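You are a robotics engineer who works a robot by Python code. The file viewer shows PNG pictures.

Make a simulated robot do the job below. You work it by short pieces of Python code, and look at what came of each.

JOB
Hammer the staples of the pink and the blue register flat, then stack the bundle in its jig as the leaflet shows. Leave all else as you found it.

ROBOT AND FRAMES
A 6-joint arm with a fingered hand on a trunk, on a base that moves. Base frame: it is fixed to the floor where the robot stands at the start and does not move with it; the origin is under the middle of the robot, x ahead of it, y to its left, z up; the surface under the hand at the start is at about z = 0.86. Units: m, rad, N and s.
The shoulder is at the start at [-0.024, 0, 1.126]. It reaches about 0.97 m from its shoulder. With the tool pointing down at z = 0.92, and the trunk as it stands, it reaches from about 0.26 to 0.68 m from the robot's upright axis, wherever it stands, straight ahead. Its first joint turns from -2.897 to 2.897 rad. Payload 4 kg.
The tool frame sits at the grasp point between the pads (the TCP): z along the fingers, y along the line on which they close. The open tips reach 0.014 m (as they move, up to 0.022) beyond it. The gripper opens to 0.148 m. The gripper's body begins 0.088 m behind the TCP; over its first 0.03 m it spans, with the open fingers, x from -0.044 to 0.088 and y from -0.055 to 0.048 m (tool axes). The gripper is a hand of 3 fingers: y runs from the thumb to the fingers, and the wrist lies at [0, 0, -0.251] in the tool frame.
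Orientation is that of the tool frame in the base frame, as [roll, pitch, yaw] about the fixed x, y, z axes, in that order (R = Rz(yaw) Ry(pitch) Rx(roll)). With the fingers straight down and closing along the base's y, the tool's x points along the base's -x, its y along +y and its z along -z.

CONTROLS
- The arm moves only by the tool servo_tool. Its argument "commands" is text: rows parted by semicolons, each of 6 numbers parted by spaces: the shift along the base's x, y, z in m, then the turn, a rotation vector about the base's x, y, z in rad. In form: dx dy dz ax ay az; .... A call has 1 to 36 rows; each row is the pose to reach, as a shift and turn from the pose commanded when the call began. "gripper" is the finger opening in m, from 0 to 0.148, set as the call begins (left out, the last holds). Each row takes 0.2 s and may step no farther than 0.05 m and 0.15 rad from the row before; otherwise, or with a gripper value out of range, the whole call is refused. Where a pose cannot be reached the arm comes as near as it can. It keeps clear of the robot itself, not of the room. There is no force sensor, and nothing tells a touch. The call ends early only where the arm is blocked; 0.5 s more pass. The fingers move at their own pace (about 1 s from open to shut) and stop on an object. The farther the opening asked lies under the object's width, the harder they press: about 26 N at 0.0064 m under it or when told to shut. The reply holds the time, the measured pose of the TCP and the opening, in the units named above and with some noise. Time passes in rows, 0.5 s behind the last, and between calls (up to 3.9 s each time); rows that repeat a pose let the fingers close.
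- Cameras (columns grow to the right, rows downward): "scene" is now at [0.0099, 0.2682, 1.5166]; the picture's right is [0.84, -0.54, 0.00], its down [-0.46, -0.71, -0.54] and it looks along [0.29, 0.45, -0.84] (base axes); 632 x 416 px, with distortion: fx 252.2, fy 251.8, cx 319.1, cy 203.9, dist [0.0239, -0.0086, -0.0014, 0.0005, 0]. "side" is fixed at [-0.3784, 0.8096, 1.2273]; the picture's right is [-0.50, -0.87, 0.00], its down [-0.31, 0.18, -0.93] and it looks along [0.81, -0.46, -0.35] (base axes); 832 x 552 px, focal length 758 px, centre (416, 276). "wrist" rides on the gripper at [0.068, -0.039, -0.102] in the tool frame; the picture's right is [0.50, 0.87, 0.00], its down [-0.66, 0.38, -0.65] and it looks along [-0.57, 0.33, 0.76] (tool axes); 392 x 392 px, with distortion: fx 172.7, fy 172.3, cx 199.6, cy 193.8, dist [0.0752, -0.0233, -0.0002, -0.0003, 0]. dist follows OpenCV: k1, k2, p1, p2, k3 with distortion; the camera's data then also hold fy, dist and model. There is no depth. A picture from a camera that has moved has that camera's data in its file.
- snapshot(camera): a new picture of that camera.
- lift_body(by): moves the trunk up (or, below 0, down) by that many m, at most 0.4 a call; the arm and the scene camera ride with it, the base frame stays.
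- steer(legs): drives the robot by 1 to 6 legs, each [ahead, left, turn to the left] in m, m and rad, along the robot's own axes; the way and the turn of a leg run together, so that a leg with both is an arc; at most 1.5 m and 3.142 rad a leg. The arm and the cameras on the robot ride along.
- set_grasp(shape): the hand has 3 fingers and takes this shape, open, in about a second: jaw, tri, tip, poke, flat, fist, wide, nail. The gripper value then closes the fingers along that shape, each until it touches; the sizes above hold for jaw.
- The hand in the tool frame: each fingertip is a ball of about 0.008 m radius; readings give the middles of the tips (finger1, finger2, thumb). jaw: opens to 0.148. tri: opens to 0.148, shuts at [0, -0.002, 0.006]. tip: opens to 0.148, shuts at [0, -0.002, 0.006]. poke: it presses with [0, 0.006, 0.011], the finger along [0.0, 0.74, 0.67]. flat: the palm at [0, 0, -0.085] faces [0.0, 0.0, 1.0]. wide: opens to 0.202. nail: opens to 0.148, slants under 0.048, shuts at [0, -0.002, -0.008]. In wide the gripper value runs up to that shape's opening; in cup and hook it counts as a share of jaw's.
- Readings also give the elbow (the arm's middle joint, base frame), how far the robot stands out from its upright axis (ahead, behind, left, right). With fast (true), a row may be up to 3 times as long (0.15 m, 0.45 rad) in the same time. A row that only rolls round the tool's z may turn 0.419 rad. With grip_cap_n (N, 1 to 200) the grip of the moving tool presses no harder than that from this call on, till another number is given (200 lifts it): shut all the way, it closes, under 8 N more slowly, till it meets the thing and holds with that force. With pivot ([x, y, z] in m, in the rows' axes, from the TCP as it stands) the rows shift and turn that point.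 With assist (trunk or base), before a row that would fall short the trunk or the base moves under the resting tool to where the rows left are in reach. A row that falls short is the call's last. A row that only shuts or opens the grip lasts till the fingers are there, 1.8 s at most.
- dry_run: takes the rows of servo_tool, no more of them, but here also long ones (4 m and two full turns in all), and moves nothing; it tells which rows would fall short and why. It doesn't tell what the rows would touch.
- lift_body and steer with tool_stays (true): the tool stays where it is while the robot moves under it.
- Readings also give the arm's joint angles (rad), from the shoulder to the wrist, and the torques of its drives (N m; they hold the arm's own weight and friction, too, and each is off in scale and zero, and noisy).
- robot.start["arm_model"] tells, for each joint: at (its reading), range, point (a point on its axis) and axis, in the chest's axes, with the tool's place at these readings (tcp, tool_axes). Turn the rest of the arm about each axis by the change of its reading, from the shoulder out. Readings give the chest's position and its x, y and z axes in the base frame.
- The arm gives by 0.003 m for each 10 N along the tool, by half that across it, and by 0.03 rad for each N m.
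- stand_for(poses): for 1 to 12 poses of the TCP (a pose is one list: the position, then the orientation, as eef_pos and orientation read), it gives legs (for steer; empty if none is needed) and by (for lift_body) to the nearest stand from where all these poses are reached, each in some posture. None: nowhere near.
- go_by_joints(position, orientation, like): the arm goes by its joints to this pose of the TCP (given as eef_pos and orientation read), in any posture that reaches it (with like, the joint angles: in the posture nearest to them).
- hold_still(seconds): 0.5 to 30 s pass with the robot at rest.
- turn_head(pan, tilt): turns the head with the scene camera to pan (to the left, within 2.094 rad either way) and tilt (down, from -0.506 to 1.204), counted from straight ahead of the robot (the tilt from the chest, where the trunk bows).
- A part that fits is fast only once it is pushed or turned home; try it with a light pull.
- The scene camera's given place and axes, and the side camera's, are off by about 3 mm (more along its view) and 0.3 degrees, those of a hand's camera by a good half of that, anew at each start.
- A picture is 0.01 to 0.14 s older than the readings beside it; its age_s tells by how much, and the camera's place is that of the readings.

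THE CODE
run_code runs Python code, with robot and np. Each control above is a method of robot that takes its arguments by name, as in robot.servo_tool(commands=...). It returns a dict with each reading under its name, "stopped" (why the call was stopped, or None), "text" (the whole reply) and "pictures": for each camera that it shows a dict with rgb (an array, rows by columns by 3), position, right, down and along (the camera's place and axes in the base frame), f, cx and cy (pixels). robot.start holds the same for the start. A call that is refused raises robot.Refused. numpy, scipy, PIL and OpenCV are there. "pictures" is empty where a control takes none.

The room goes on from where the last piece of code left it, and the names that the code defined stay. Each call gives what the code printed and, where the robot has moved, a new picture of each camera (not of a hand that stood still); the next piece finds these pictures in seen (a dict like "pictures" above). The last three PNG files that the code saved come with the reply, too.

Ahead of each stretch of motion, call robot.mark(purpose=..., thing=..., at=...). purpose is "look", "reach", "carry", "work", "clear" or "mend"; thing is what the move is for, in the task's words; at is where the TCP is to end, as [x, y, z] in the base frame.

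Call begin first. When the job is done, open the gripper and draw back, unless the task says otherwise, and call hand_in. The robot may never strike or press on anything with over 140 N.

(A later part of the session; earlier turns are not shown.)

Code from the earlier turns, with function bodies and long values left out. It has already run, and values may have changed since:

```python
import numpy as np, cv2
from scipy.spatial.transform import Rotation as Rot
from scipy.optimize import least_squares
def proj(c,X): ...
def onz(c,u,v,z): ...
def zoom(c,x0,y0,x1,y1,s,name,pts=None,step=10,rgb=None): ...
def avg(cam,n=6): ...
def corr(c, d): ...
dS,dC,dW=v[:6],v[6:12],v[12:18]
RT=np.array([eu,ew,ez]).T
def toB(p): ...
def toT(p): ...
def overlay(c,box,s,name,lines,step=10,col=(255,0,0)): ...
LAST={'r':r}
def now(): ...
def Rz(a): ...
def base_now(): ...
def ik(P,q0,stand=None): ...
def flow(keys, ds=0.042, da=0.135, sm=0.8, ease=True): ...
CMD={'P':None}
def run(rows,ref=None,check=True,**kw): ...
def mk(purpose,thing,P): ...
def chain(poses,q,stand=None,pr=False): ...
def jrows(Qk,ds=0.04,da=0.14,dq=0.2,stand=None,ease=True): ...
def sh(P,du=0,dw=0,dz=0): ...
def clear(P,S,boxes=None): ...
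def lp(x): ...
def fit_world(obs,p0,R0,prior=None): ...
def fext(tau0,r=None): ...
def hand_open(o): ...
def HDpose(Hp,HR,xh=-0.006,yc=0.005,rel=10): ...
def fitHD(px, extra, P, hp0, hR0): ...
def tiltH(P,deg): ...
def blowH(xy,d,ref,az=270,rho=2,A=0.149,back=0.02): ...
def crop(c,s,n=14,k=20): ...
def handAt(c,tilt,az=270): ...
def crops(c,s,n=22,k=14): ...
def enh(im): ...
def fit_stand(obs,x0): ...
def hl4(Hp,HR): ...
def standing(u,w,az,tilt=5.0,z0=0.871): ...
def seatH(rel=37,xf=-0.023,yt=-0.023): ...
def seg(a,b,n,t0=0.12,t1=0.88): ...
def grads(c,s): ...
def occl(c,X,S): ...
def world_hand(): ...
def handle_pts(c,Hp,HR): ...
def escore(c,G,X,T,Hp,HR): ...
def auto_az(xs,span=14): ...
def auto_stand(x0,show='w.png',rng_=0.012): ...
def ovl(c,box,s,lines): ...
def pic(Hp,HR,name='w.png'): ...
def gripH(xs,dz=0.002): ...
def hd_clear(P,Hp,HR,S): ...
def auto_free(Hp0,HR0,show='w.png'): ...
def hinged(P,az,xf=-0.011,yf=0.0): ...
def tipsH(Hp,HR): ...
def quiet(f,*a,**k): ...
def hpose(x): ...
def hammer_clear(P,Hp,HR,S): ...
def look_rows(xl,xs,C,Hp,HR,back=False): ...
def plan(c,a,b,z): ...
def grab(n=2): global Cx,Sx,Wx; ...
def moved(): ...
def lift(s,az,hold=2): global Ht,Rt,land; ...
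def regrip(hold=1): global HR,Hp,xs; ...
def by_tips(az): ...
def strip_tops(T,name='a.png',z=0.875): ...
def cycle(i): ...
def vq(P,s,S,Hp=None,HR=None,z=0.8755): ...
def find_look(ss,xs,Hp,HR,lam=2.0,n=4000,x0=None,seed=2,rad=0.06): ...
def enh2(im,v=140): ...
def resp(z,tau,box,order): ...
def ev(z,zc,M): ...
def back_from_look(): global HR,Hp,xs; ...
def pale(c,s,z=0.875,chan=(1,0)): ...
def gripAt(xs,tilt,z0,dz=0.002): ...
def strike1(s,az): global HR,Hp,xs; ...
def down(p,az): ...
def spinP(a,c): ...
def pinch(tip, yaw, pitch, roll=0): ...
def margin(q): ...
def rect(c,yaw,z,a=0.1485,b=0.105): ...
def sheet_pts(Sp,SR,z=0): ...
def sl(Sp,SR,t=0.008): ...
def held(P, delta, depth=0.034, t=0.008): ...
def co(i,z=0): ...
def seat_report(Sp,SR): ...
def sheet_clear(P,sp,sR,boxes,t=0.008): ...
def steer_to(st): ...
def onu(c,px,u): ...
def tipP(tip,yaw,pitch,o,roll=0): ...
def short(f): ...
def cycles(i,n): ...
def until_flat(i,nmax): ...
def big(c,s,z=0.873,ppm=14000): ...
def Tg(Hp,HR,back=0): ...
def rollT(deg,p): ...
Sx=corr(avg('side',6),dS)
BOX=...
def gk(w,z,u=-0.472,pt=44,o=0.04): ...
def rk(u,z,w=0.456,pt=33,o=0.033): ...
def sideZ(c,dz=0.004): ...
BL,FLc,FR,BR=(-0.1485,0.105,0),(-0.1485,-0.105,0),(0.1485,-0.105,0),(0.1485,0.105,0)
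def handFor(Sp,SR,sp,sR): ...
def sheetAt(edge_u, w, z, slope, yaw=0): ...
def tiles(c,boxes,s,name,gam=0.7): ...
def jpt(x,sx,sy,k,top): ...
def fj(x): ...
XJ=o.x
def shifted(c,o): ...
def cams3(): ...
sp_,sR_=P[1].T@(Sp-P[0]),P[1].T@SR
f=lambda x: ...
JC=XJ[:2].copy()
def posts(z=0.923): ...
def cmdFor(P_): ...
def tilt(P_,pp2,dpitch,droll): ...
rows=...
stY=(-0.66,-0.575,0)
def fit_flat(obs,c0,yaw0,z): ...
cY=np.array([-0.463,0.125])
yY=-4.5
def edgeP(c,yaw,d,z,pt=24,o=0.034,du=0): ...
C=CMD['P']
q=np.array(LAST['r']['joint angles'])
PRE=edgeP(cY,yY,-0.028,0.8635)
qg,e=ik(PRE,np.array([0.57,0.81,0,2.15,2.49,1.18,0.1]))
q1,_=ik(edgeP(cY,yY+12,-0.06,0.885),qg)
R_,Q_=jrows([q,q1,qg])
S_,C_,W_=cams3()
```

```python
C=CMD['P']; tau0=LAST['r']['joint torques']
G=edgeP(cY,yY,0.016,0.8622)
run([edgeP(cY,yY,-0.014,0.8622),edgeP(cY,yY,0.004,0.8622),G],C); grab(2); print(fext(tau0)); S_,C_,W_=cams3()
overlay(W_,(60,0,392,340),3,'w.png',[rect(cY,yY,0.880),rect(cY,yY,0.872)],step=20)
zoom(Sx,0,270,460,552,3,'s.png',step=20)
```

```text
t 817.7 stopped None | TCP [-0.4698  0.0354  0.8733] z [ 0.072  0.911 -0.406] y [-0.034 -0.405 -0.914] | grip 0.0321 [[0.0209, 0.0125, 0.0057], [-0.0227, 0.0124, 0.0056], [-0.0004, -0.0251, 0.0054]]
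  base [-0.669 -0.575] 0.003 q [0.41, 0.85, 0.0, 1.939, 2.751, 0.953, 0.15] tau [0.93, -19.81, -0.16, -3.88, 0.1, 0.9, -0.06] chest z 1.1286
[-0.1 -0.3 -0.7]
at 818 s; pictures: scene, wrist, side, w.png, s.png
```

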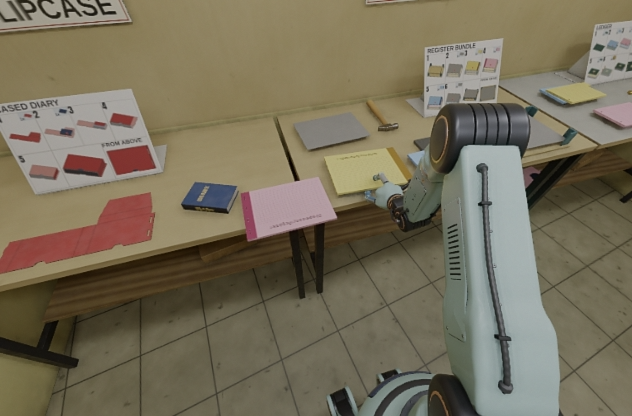

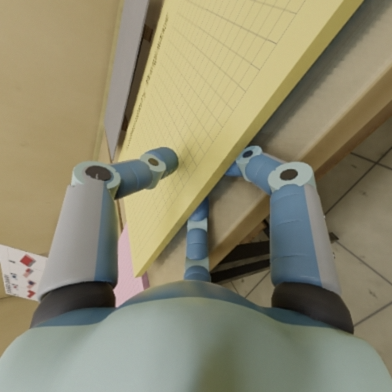

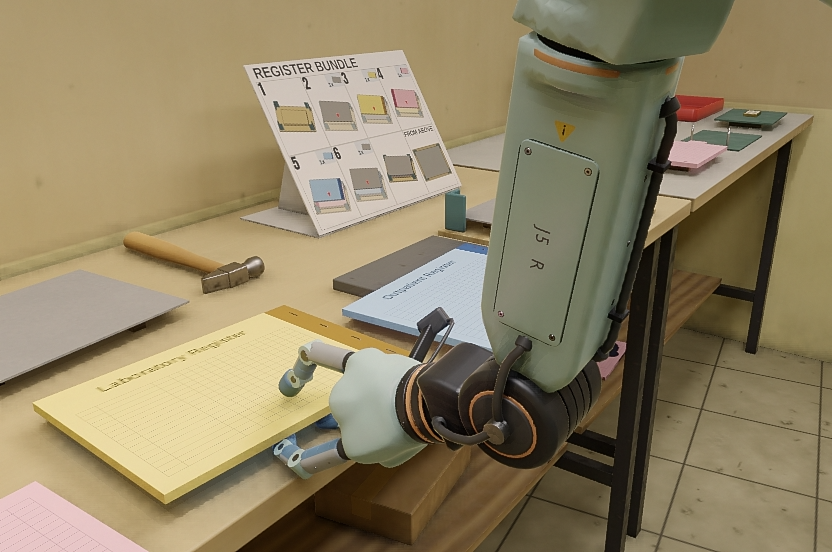

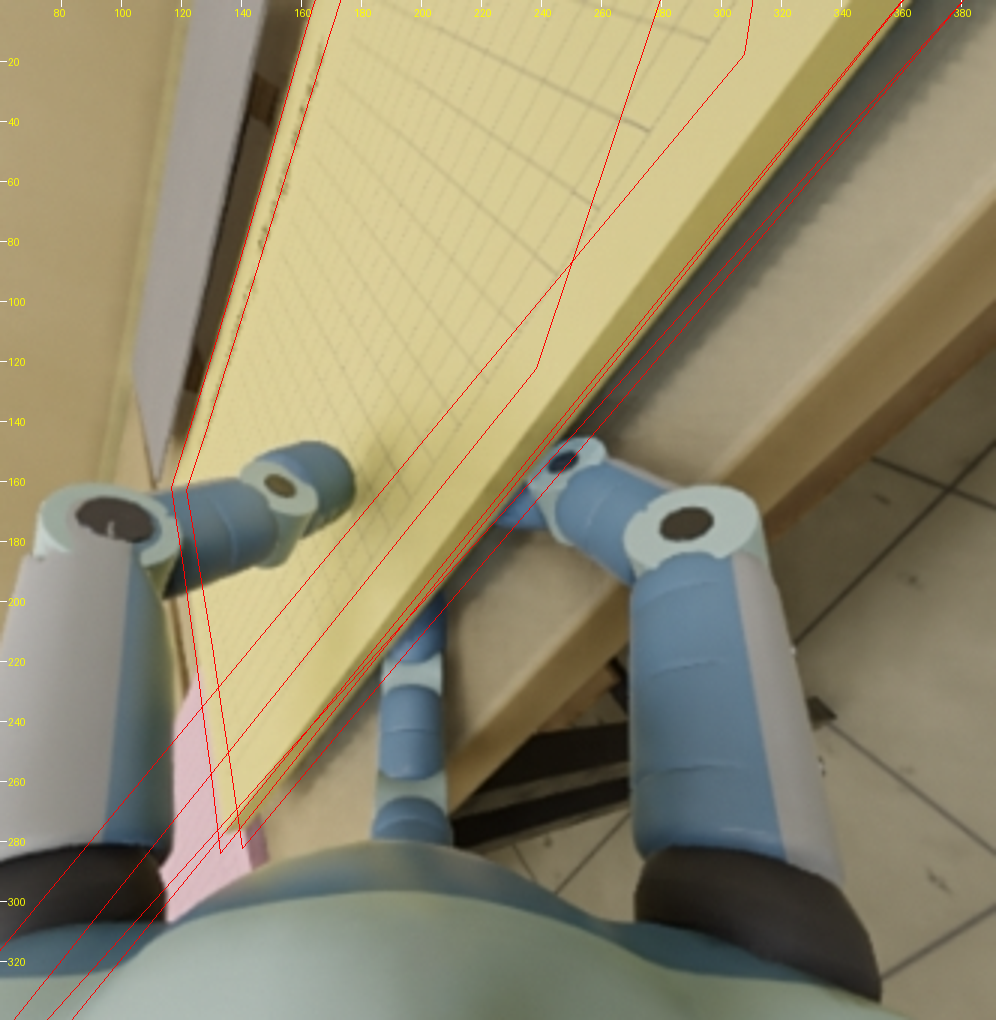

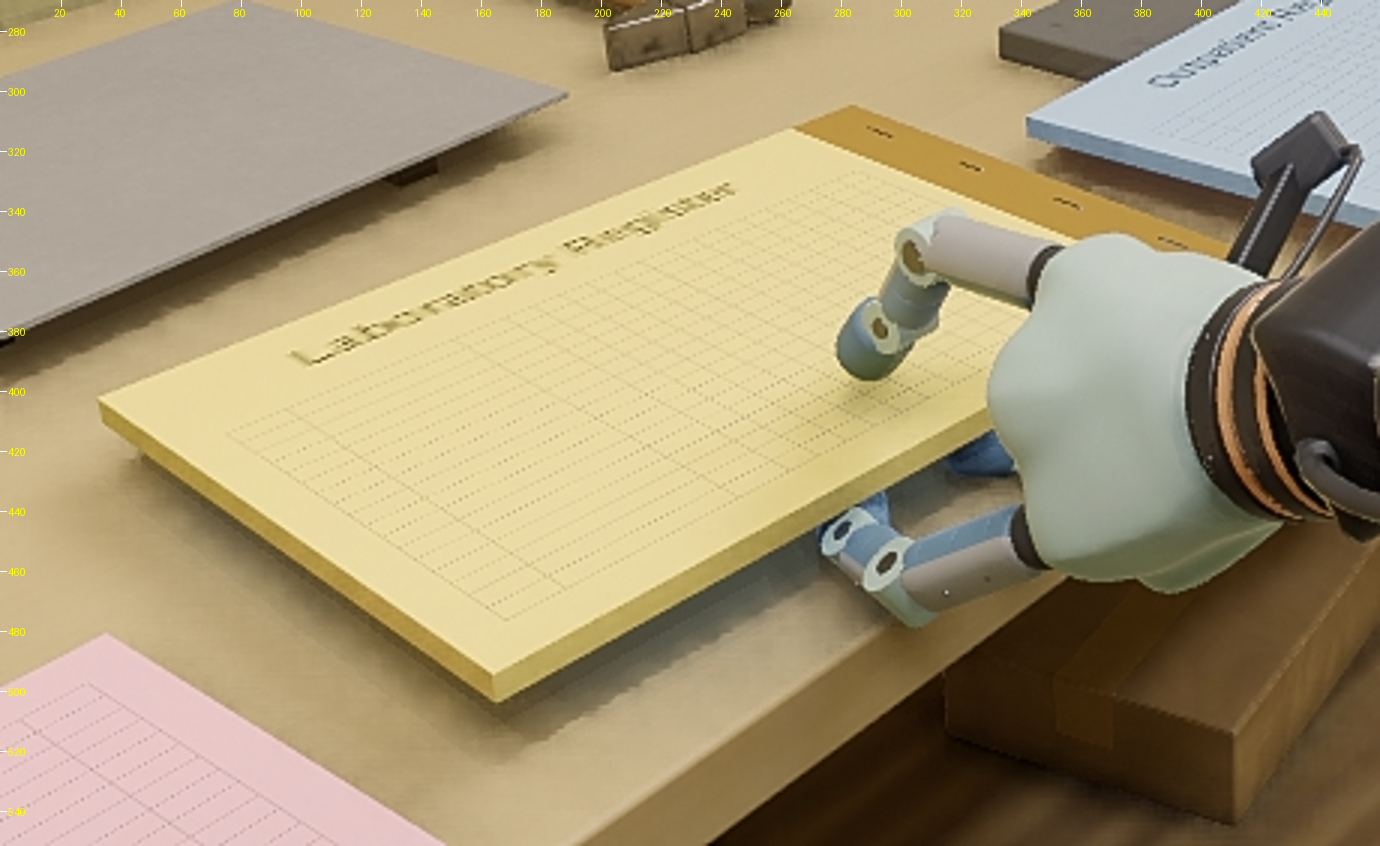

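```python
C=CMD['P']; G=edgeP(cY,yY,0.018,0.8635)
run([G],C); run([G],G,gripper=0.0,grip_cap_n=200)
pp=toT(G[0]+G[1]@np.array([0,-0.004,0.005])); print(pp)
keys=[G,pinch(pp+[0,0,0.016],yY,20),pinch(pp+[0.002,0.003,0.045],yY+1,8),pinch(pp+[0.012,0.008,0.08],-2,0),pinch([-0.44,0.05,1.0],0,-2)]
rows=flow(keys,ds=0.024,da=0.08)
Q,e=chain(rows,np.array(LAST['r']['joint angles'])); print(e,Q[:,4].max().round(2),Q[-1].round(2),len(rows))
mk('carry','yellow register',pinch([JC[0],0.06,0.906],0,22))
run(rows,G); grab(3); Cx=corr(avg('scene',3),dC); S_,C_,W_=cams3()
Sp,SR=held(now(),11,0.019)
overlay(S_,(0,150,480,400),3,'s.png',sl(Sp,SR),step=20); overlay(C_,(300,110,460,200),8,'c.png',sl(Sp,SR),step=10)
```

```text
t 818.2 stopped None | TCP [-0.4696  0.0387  0.8754] z [ 0.072  0.911 -0.406] y [-0.034 -0.405 -0.914] | grip 0.0321 [[0.0209, 0.0125, 0.0057], [-0.0227, 0.0124, 0.0056], [-0.0004, -0.0251, 0.0054]]
  base [-0.669 -0.575] 0.003 q [0.41, 0.85, 0.0, 1.934, 2.751, 0.948, 0.152] tau [1.33, -19.29, -0.34, -4.49, 0.06, 0.91, -0.06] chest z 1.1286
t 819.5 stopped None | TCP [-0.4698  0.0386  0.8757] z [ 0.072  0.911 -0.406] y [-0.034 -0.405 -0.914] | grip 0.0101 [[0.0107, 0.0069, 0.0076], [-0.0097, 0.0068, 0.0071], [0.0, -0.0167, 0.0056]]
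  base [-0.669 -0.575] 0.003 q [0.41, 0.848, 0.0, 1.934, 2.751, 0.949, 0.15] tau [1.62, -20.54, -0.16, -5.18, 0.2, 1.38, -0.04] chest z 1.1286
[-0.46937107  0.04404793  0.87898024]
1.4954023059811417e-07 2.76 [0.52 0.84 0.   1.92 2.63 1.4  0.19] 8
t 821.7 stopped None | TCP [-0.4388  0.0442  0.9949] z [-0.003  1.     0.03 ] y [-0.001  0.03  -1.   ] | grip 0.0069 [[0.005, 0.0038, 0.0054], [-0.0037, 0.0043, 0.0052], [0.0002, -0.0152, 0.0061]]
  base [-0.669 -0.575] 0.003 q [0.52, 0.836, 0.0, 1.916, 2.623, 1.396, 0.19] tau [2.19, -22.39, -0.19, -6.01, 0.45, 2.26, -0.01] chest z 1.1286
at 822 s; pictures: scene, wrist, side, s.png, c.png
```

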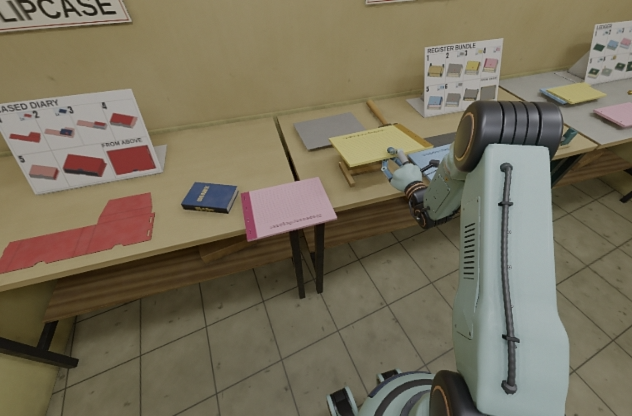

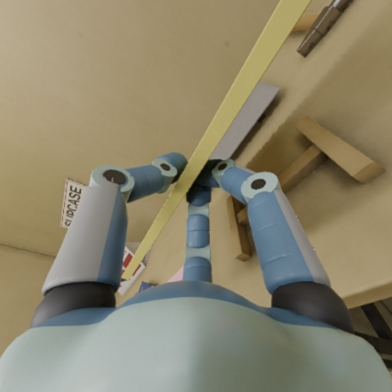

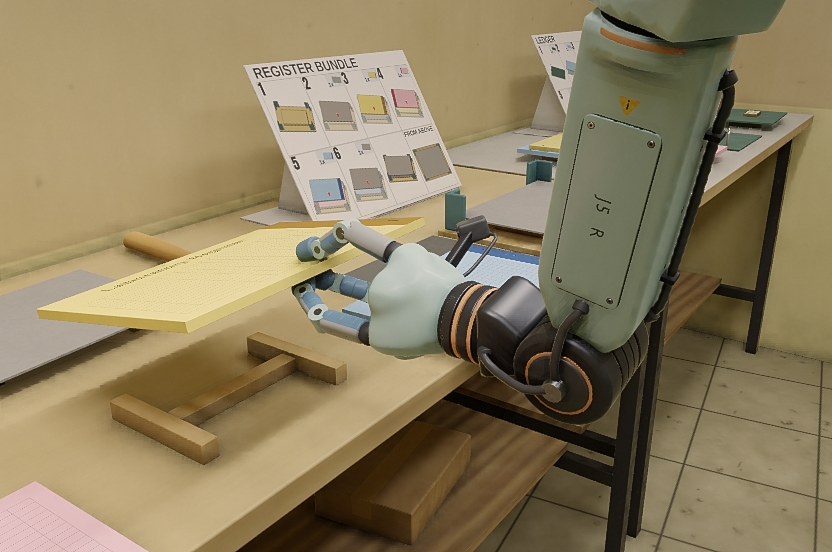

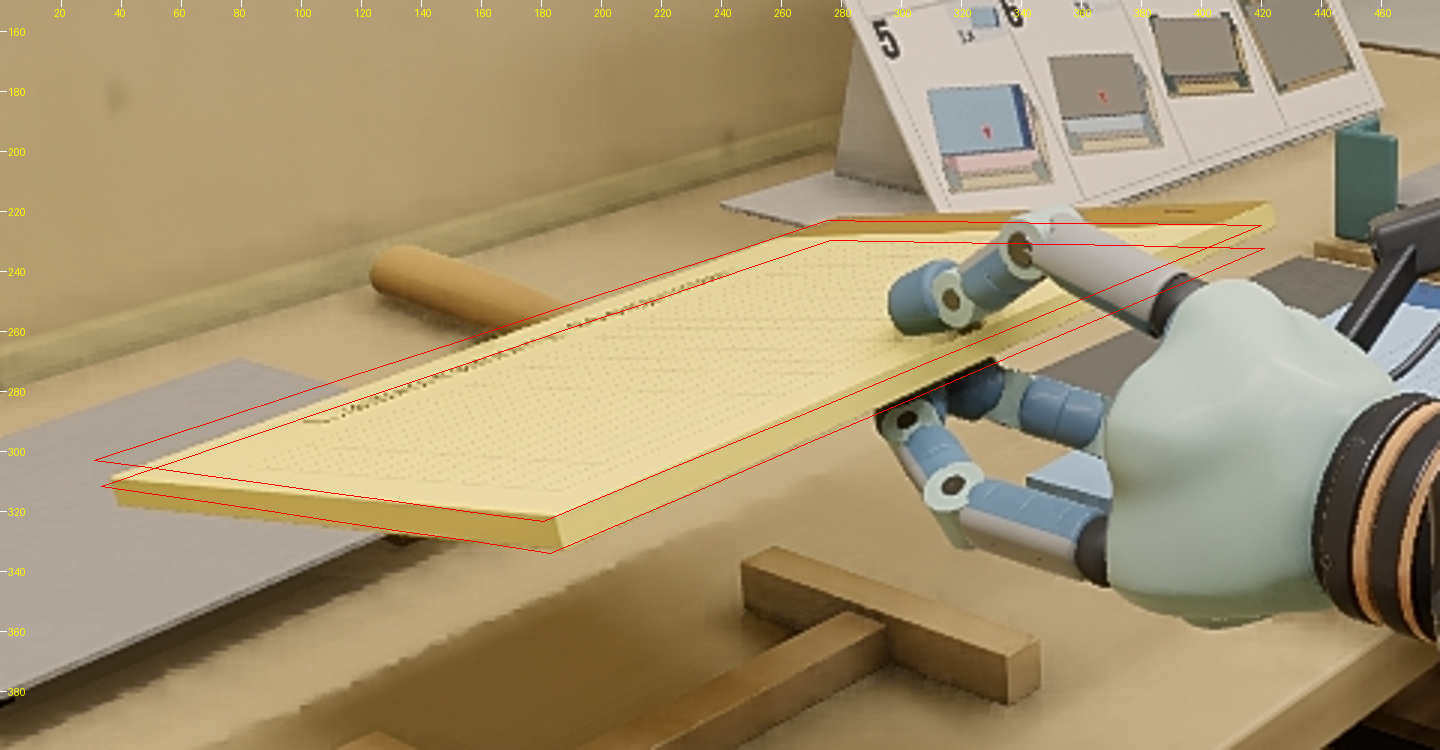

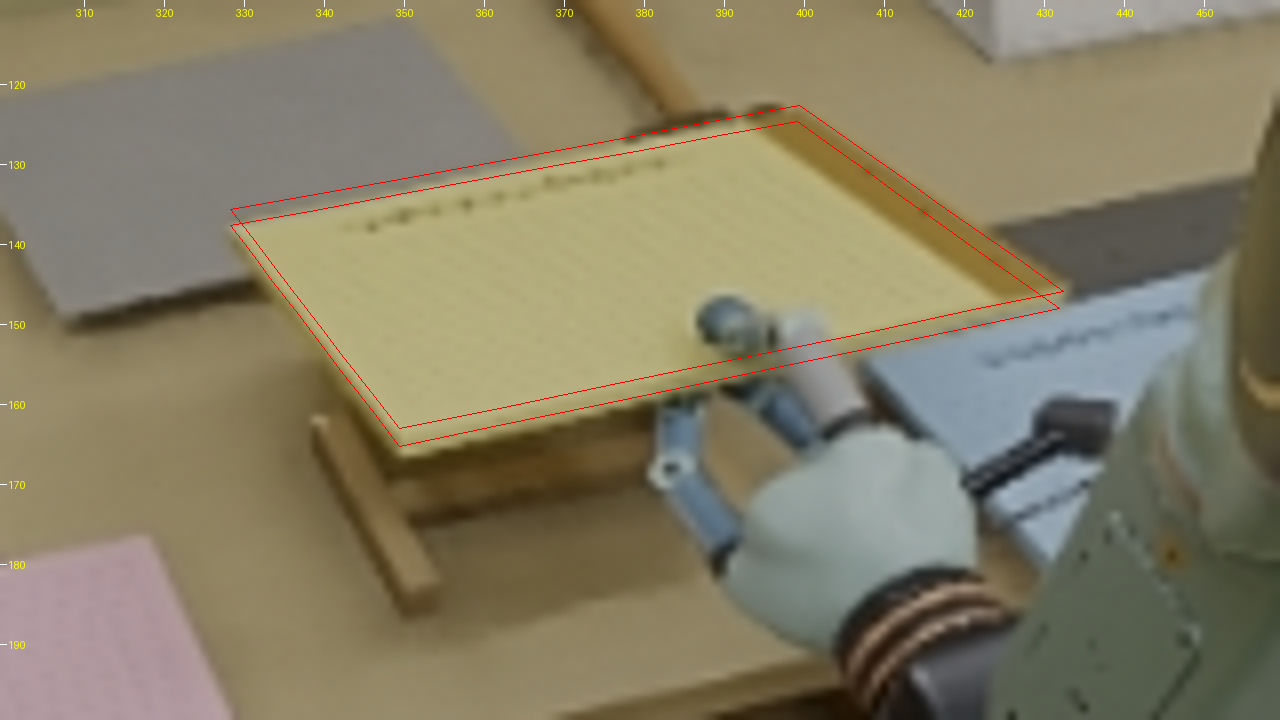

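```python
def fitseat(obs,S0):
    global Sp,SR,sp_,sR_
    Sp,SR,res=fit_world(obs,*S0); print(res,toT(Sp).round(4),np.degrees(Rot.from_matrix(RT.T@SR).as_euler('xyz')).round(2))
    P=now(); sp_,sR_=P[1].T@(Sp-P[0]),P[1].T@SR
    print('tips',[(SR.T@(P[0]+P[1]@np.array(t)-Sp)).round(4) for t in LAST['r']['fingertips']])
fitseat([(S_,BL,(37,308),1),(S_,FLc,(184.5,321.5),1),(S_,FR,(423,216.7),1),(S_,BR,(279,222),1)],(Sp,SR))
BOX.pop('yel',None); BOX['riser']=(-0.585,-0.355,0.08,0.225,0.872)
print([np.round(p,3).tolist() for p in sl(Sp,SR)[1][:4]])
d=JC-toT(Sp)[:2]; b0=toT(base_now()[0]); stJ=(b0[0]+d[0]+0.005,b0[1]+d[1],0); print(stJ)
steer_to(stJ); grab(4); Cx=corr(avg('scene',4),dC); S_,C_,W_=cams3()
P=now(); Sp,SR=P[0]+P[1]@sp_,P[1]@sR_; print(toT(Sp).round(4),np.degrees(Rot.from_matrix(RT.T@SR).as_euler('xyz')).round(2))
overlay(S_,(420,110,700,275),5,'s.png',posts()+sl(Sp,SR),step=10)
overlay(C_,(300,110,460,210),8,'c.png',posts()+sl(Sp,SR)[:1],step=10)
overlay(W_,(60,0,392,340),3,'w.png',posts(),step=20)
```

```text
[ 0.   0.1 -0.  -0.1  0.   0.2 -0.  -0.2] [-0.4372  0.1323  0.9922] [-11.07  -1.22   0.19]
tips [array([ 0.0031, -0.0809, -0.0169]), array([-0.0056, -0.081 , -0.0172]), array([-0.0013, -0.0844,  0.0019])]
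[[-0.586, 0.027, 1.001], [-0.289, 0.028, 1.008], [-0.288, 0.234, 0.967], [-0.585, 0.233, 0.961]]
(np.float64(0.03744467718395094), np.float64(-0.5595889411529547), 0)
t 828.3 stopped None | TCP [0.2648 0.0648 0.995 ] z [-0.007  0.999  0.032] y [ 0.001  0.032 -0.999] | grip 0.0069 [[0.005, 0.0038, 0.0054], [-0.0037, 0.0043, 0.0052], [0.0002, -0.0152, 0.0061]]
  base [ 0.033 -0.555] 0.014 q [0.522, 0.838, 0.0, 1.915, 2.623, 1.398, 0.188] tau [1.67, -22.82, -0.26, -6.59, 0.31, 2.46, -0.02] chest z 1.1294
[0.2661 0.1529 0.9925] [-10.96  -1.33   0.42]
at 828 s; pictures: scene, wrist, side, s.png, c.png, w.png
```

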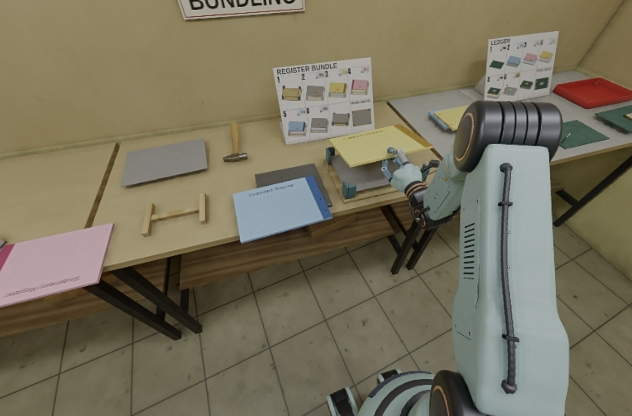

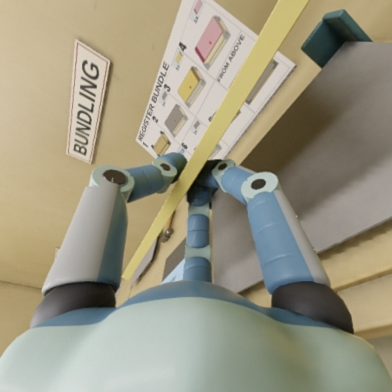

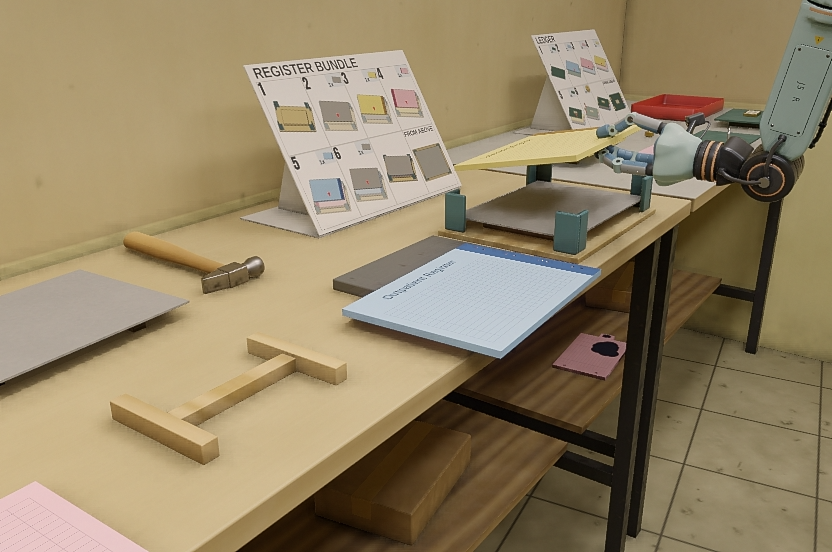

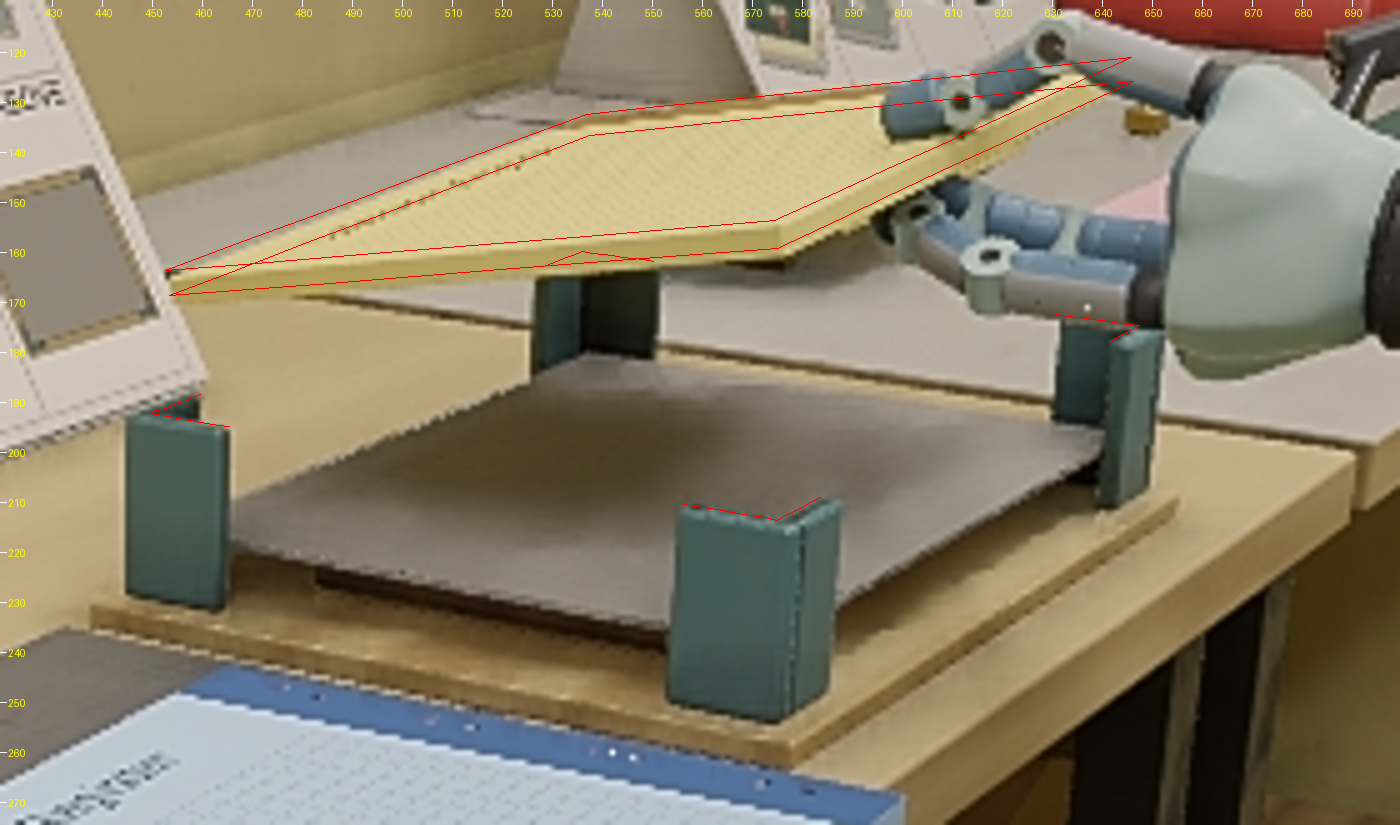

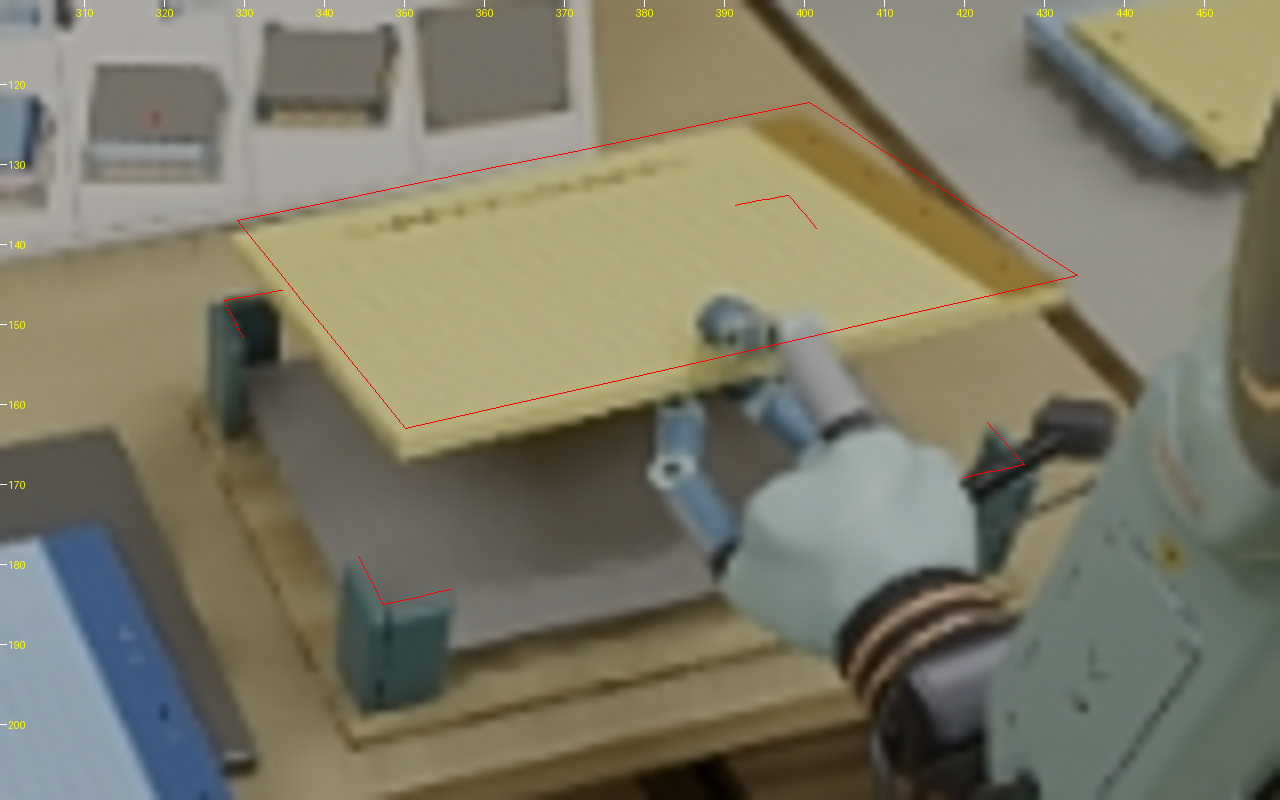

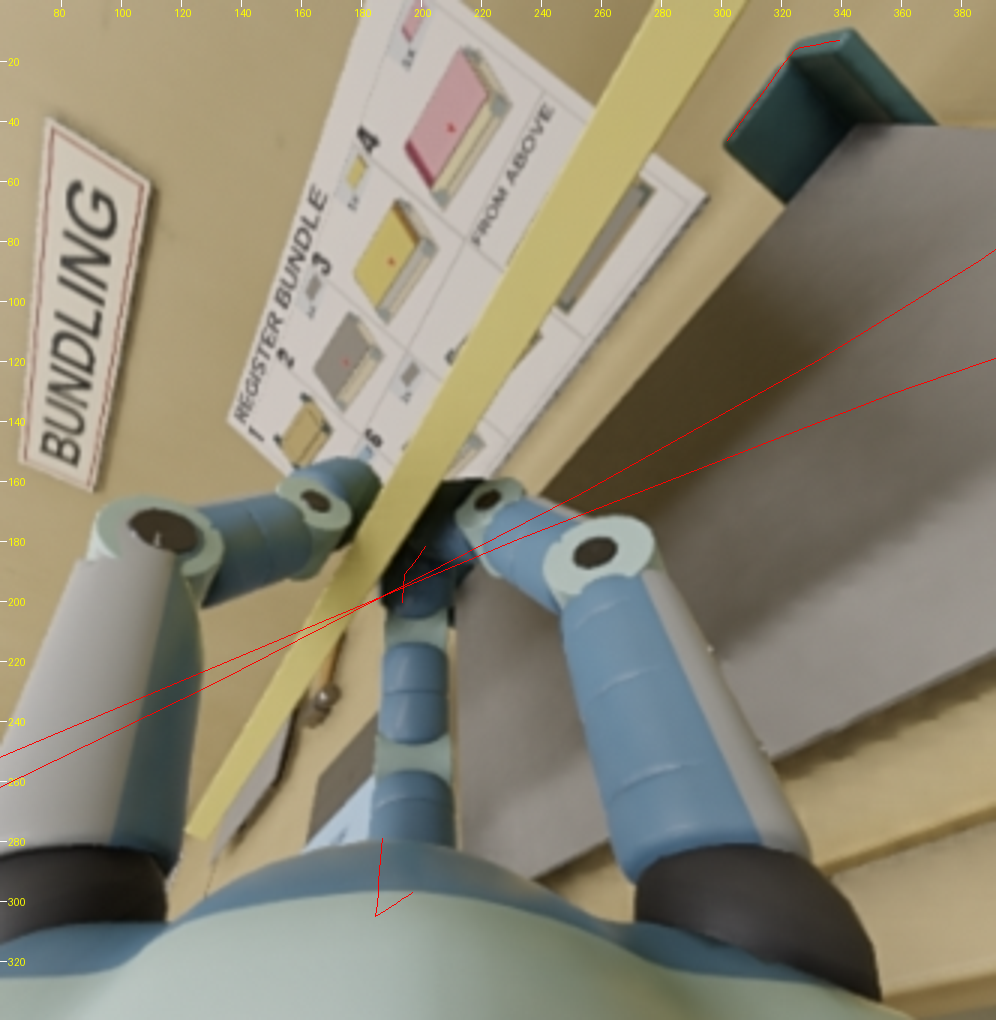

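```python
def fit2(obs,lines,p0,R0):
    def f(x):
        R_=Rot.from_rotvec(x[3:]).as_matrix()@R0; p_=p0+x[:3]
        r=[w*(proj(cc,p_+R_@np.array(m))[0]-np.array(q)) for cc,m,q,w in obs]
        for cc,m1,m2,q,w in lines:
            o=np.array(cc['position']); dr=onz(cc,*q,o[2]-0.1)-o; dr/=np.linalg.norm(dr)
            A,B=p_+R_@np.array(m1)-o,p_+R_@np.array(m2)-o; n=np.cross(A,B); r.append([w*cc['f']*(n@dr)/np.linalg.norm(n)])
        return np.concatenate(r)
    o=least_squares(f,np.zeros(6),x_scale=0.001); x=o.x
    return p0+x[:3],Rot.from_rotvec(x[3:]).as_matrix()@R0,o.fun.round(1)
def refit(obs,lines=()):
    global Sp,SR,sp_,sR_
    Sp,SR,res=fit2(obs,lines,Sp,SR); print(res,toT(Sp).round(4),np.degrees(Rot.from_matrix(RT.T@SR).as_euler('xyz')).round(2))
    P=now(); sp_,sR_=P[1].T@(Sp-P[0]),P[1].T@SR
    print('tips',[(SR.T@(P[0]+P[1]@np.array(t)-Sp)).round(4) for t in LAST['r']['fingertips']])
FLb,FRb,BLb=(-0.1485,-0.105,-0.008),(0.1485,-0.105,-0.008),(-0.1485,0.105,-0.008)
tiles(Sx,[(445,155,470,178),(563,145,590,168),(525,125,550,148)],18,'s.png',1); tiles(Cx,[(322,130,340,148),(341,156,359,174),(392,116,410,134),(424,137,442,155)],18,'c.png',1)
tiles(Wx,[(110,255,150,290),(260,0,320,35)],12,'w.png',1)
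```

```text
at 828 s; pictures: s.png, c.png, w.png
```

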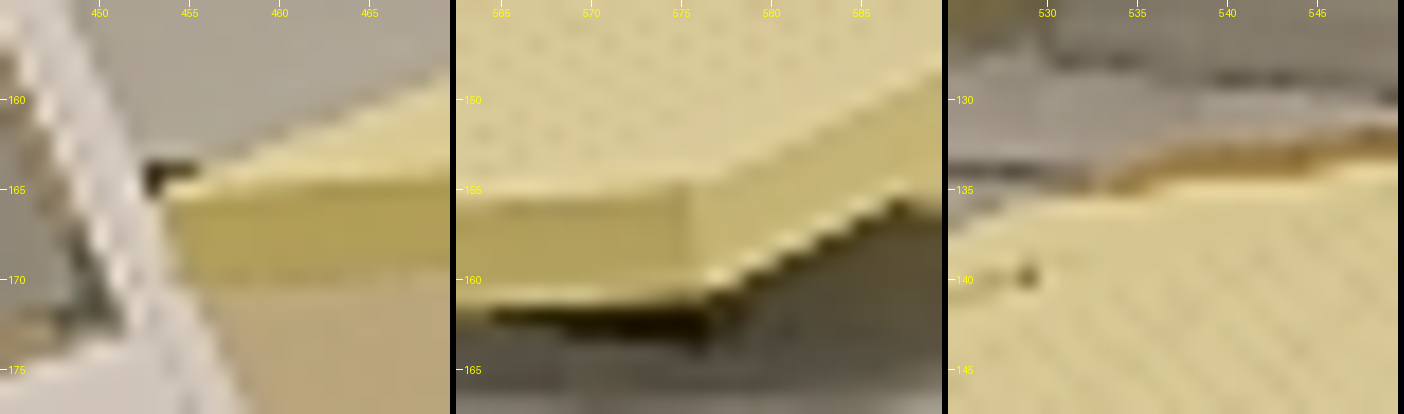

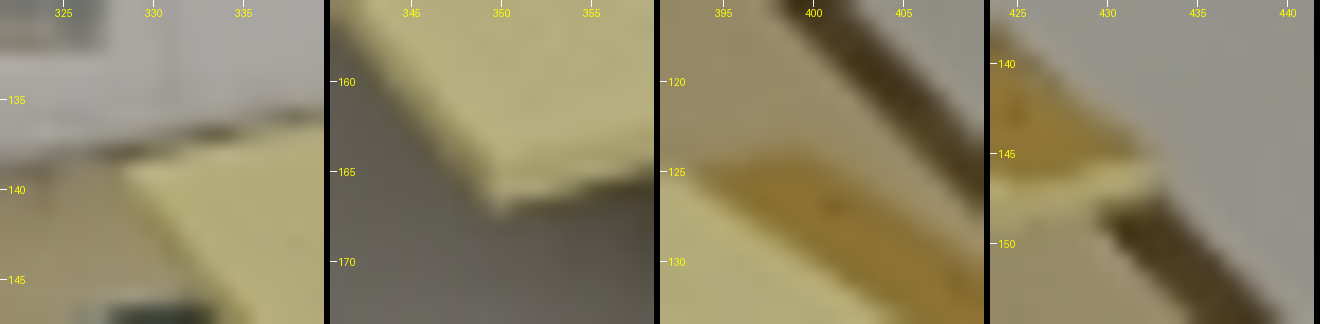

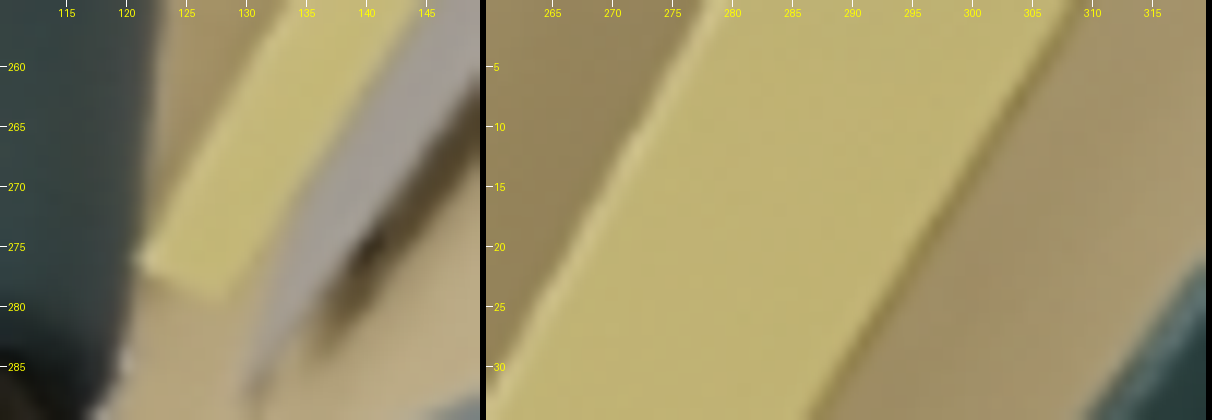

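```python
refit([(S_,BL,(453.3,165.4),1),(S_,FLc,(575.6,154.8),1),(S_,FLb,(576.3,160.8),1),(S_,BR,(537,132.7),.5),(C_,BL,(328,138.4),1),(C_,FLb,(349.7,167.2),1),(C_,BR,(399.3,123.6),1),(C_,FR,(433.2,145),1),(W_,FLc,(120.7,276.8),.5),(W_,FLb,(127.8,280),.5)],
      [(W_,FLc,FR,(271.8,10),.3),(W_,FLb,FRb,(302.5,10),.3)])
for sx,sy,k,tp_ in ((-1,1,'oo',1),(-1,1,'oe',0),(-1,-1,'oo',0),(-1,-1,'eo',0),(-1,-1,'oe',1)): print(sx,sy,k,tp_,proj(C_,toB(jpt(XJ,sx,sy,k,tp_)))[0].round(1))
tiles(Cx,[(320,142,342,168),(338,176,360,202)],24,'c.png',1)
```

```text
[-0.7  0.2 -0.4  0.6 -0.4  0.1 -0.9  0.7  1.1 -0.2  1.1 -0.9  0.8 -0.6
  0.8 -0.6 -0.5  0.8 -0.7  0.7 -0.5 -0. ] [0.2651 0.1542 0.9905] [-11.    -1.26   1.09]
tips [array([ 0.0032, -0.0825, -0.0152]), array([-0.0056, -0.0825, -0.0156]), array([-0.0012, -0.086 ,  0.0036])]
-1 1 oo 1 [326.  146.9]
-1 1 oe 0 [328.4 164.4]
-1 -1 oo 0 [345.5 199.1]
-1 -1 eo 0 [355.  196.9]
-1 -1 oe 1 [343.2 180.1]
at 828 s; pictures: c.png
```

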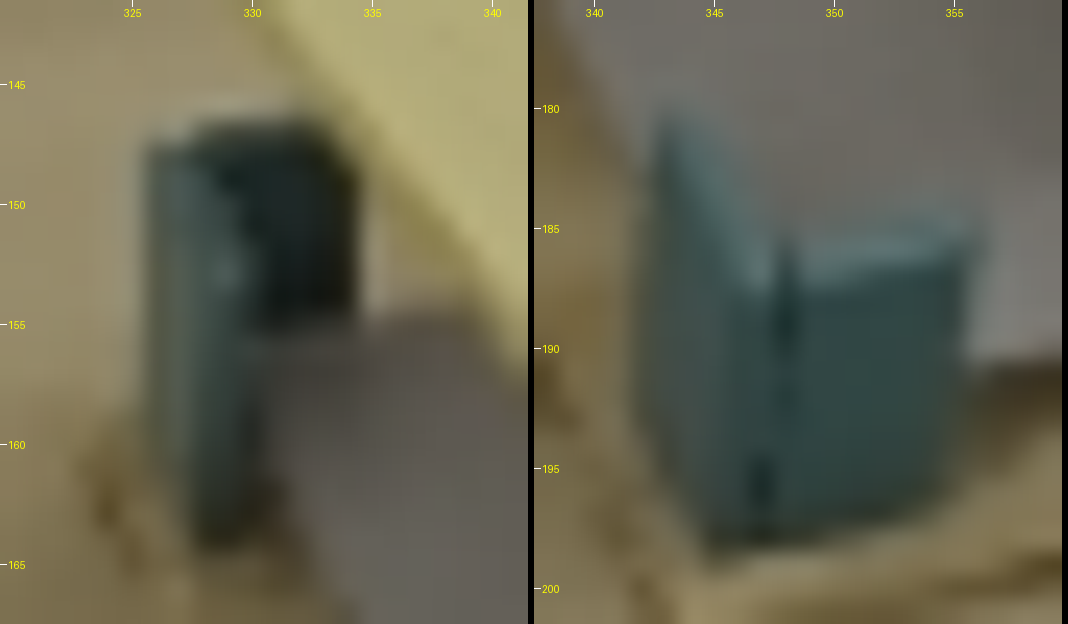

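```python
def pc(p): return (p[0]+0.65,p[1]-0.1)
refit([(S_,BL,(453.3,165.4),1),(S_,FLc,(575.6,154.8),1),(S_,FLb,(576.3,160.8),1),(S_,BR,(537,132.7),.5),(C_,BL,pc((328,138.4)),1),(C_,FLb,pc((349.7,167.2)),1),(C_,BR,pc((399.3,123.6)),1),(C_,FR,pc((433.2,145)),1),(W_,FLc,(120.7,276.8),.5),(W_,FLb,(127.8,280),.5)],
      [(W_,FLc,FR,(271.8,10),.3),(W_,FLb,FRb,(302.5,10),.3)])
def sheetF(u,wfar,z,slope,yaw=0):
    # held at its front edge: middle of the far top edge at u,wfar,z
    SR=RT@Rot.from_euler('xyz',[-slope,0,yaw],degrees=True).as_matrix(); return toB([u,wfar,z])-SR@np.array([0,0.105,0]),SR
C=CMD['P']; HV=handFor(*sheetF(JC[0],0.2518,0.938,11),sp_,sR_)
run(flow([C,HV],ds=0.018),C); grab(4); Cx=corr(avg('scene',4),dC); S_,C_,W_=cams3()
Sp,SR=HV[0]+HV[1]@sp_,HV[1]@sR_
overlay(S_,(430,130,670,270),6,'s.png',posts()+sl(Sp,SR),step=10)
overlay(C_,(315,115,445,205),10,'c.png',posts()+sl(Sp,SR)[:1],step=10)
overlay(W_,(60,0,392,340),3,'w.png',posts()[1:2]+posts()[3:4]+posts()[:1],step=20)
```

```text
[-0.4  0.1 -0.3  0.5 -0.3  0.  -0.6  0.6  0.8 -0.2  0.6 -0.9  0.6 -0.5
  0.5 -0.5 -0.3  0.6 -0.5  0.5 -0.4  0. ] [0.2661 0.154  0.9906] [-11.01  -1.33   0.96]
tips [array([ 0.0023, -0.0823, -0.0153]), array([-0.0064, -0.0823, -0.0156]), array([-0.0021, -0.0858,  0.0035])]
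t 829.3 stopped None | TCP [0.2591 0.0591 0.962 ] z [0.006 0.999 0.032] y [-0.02   0.032 -0.999] | grip 0.0069 [[0.005, 0.0038, 0.0054], [-0.0037, 0.0043, 0.0052], [0.0002, -0.0152, 0.0061]]
  base [ 0.033 -0.555] 0.014 q [0.508, 0.913, 0.0, 1.904, 2.655, 1.449, 0.173] tau [2.2, -22.16, -0.06, -6.29, 0.3, 2.49, 0.01] chest z 1.1289
at 829 s; pictures: scene, wrist, side, s.png, c.png, w.png
```

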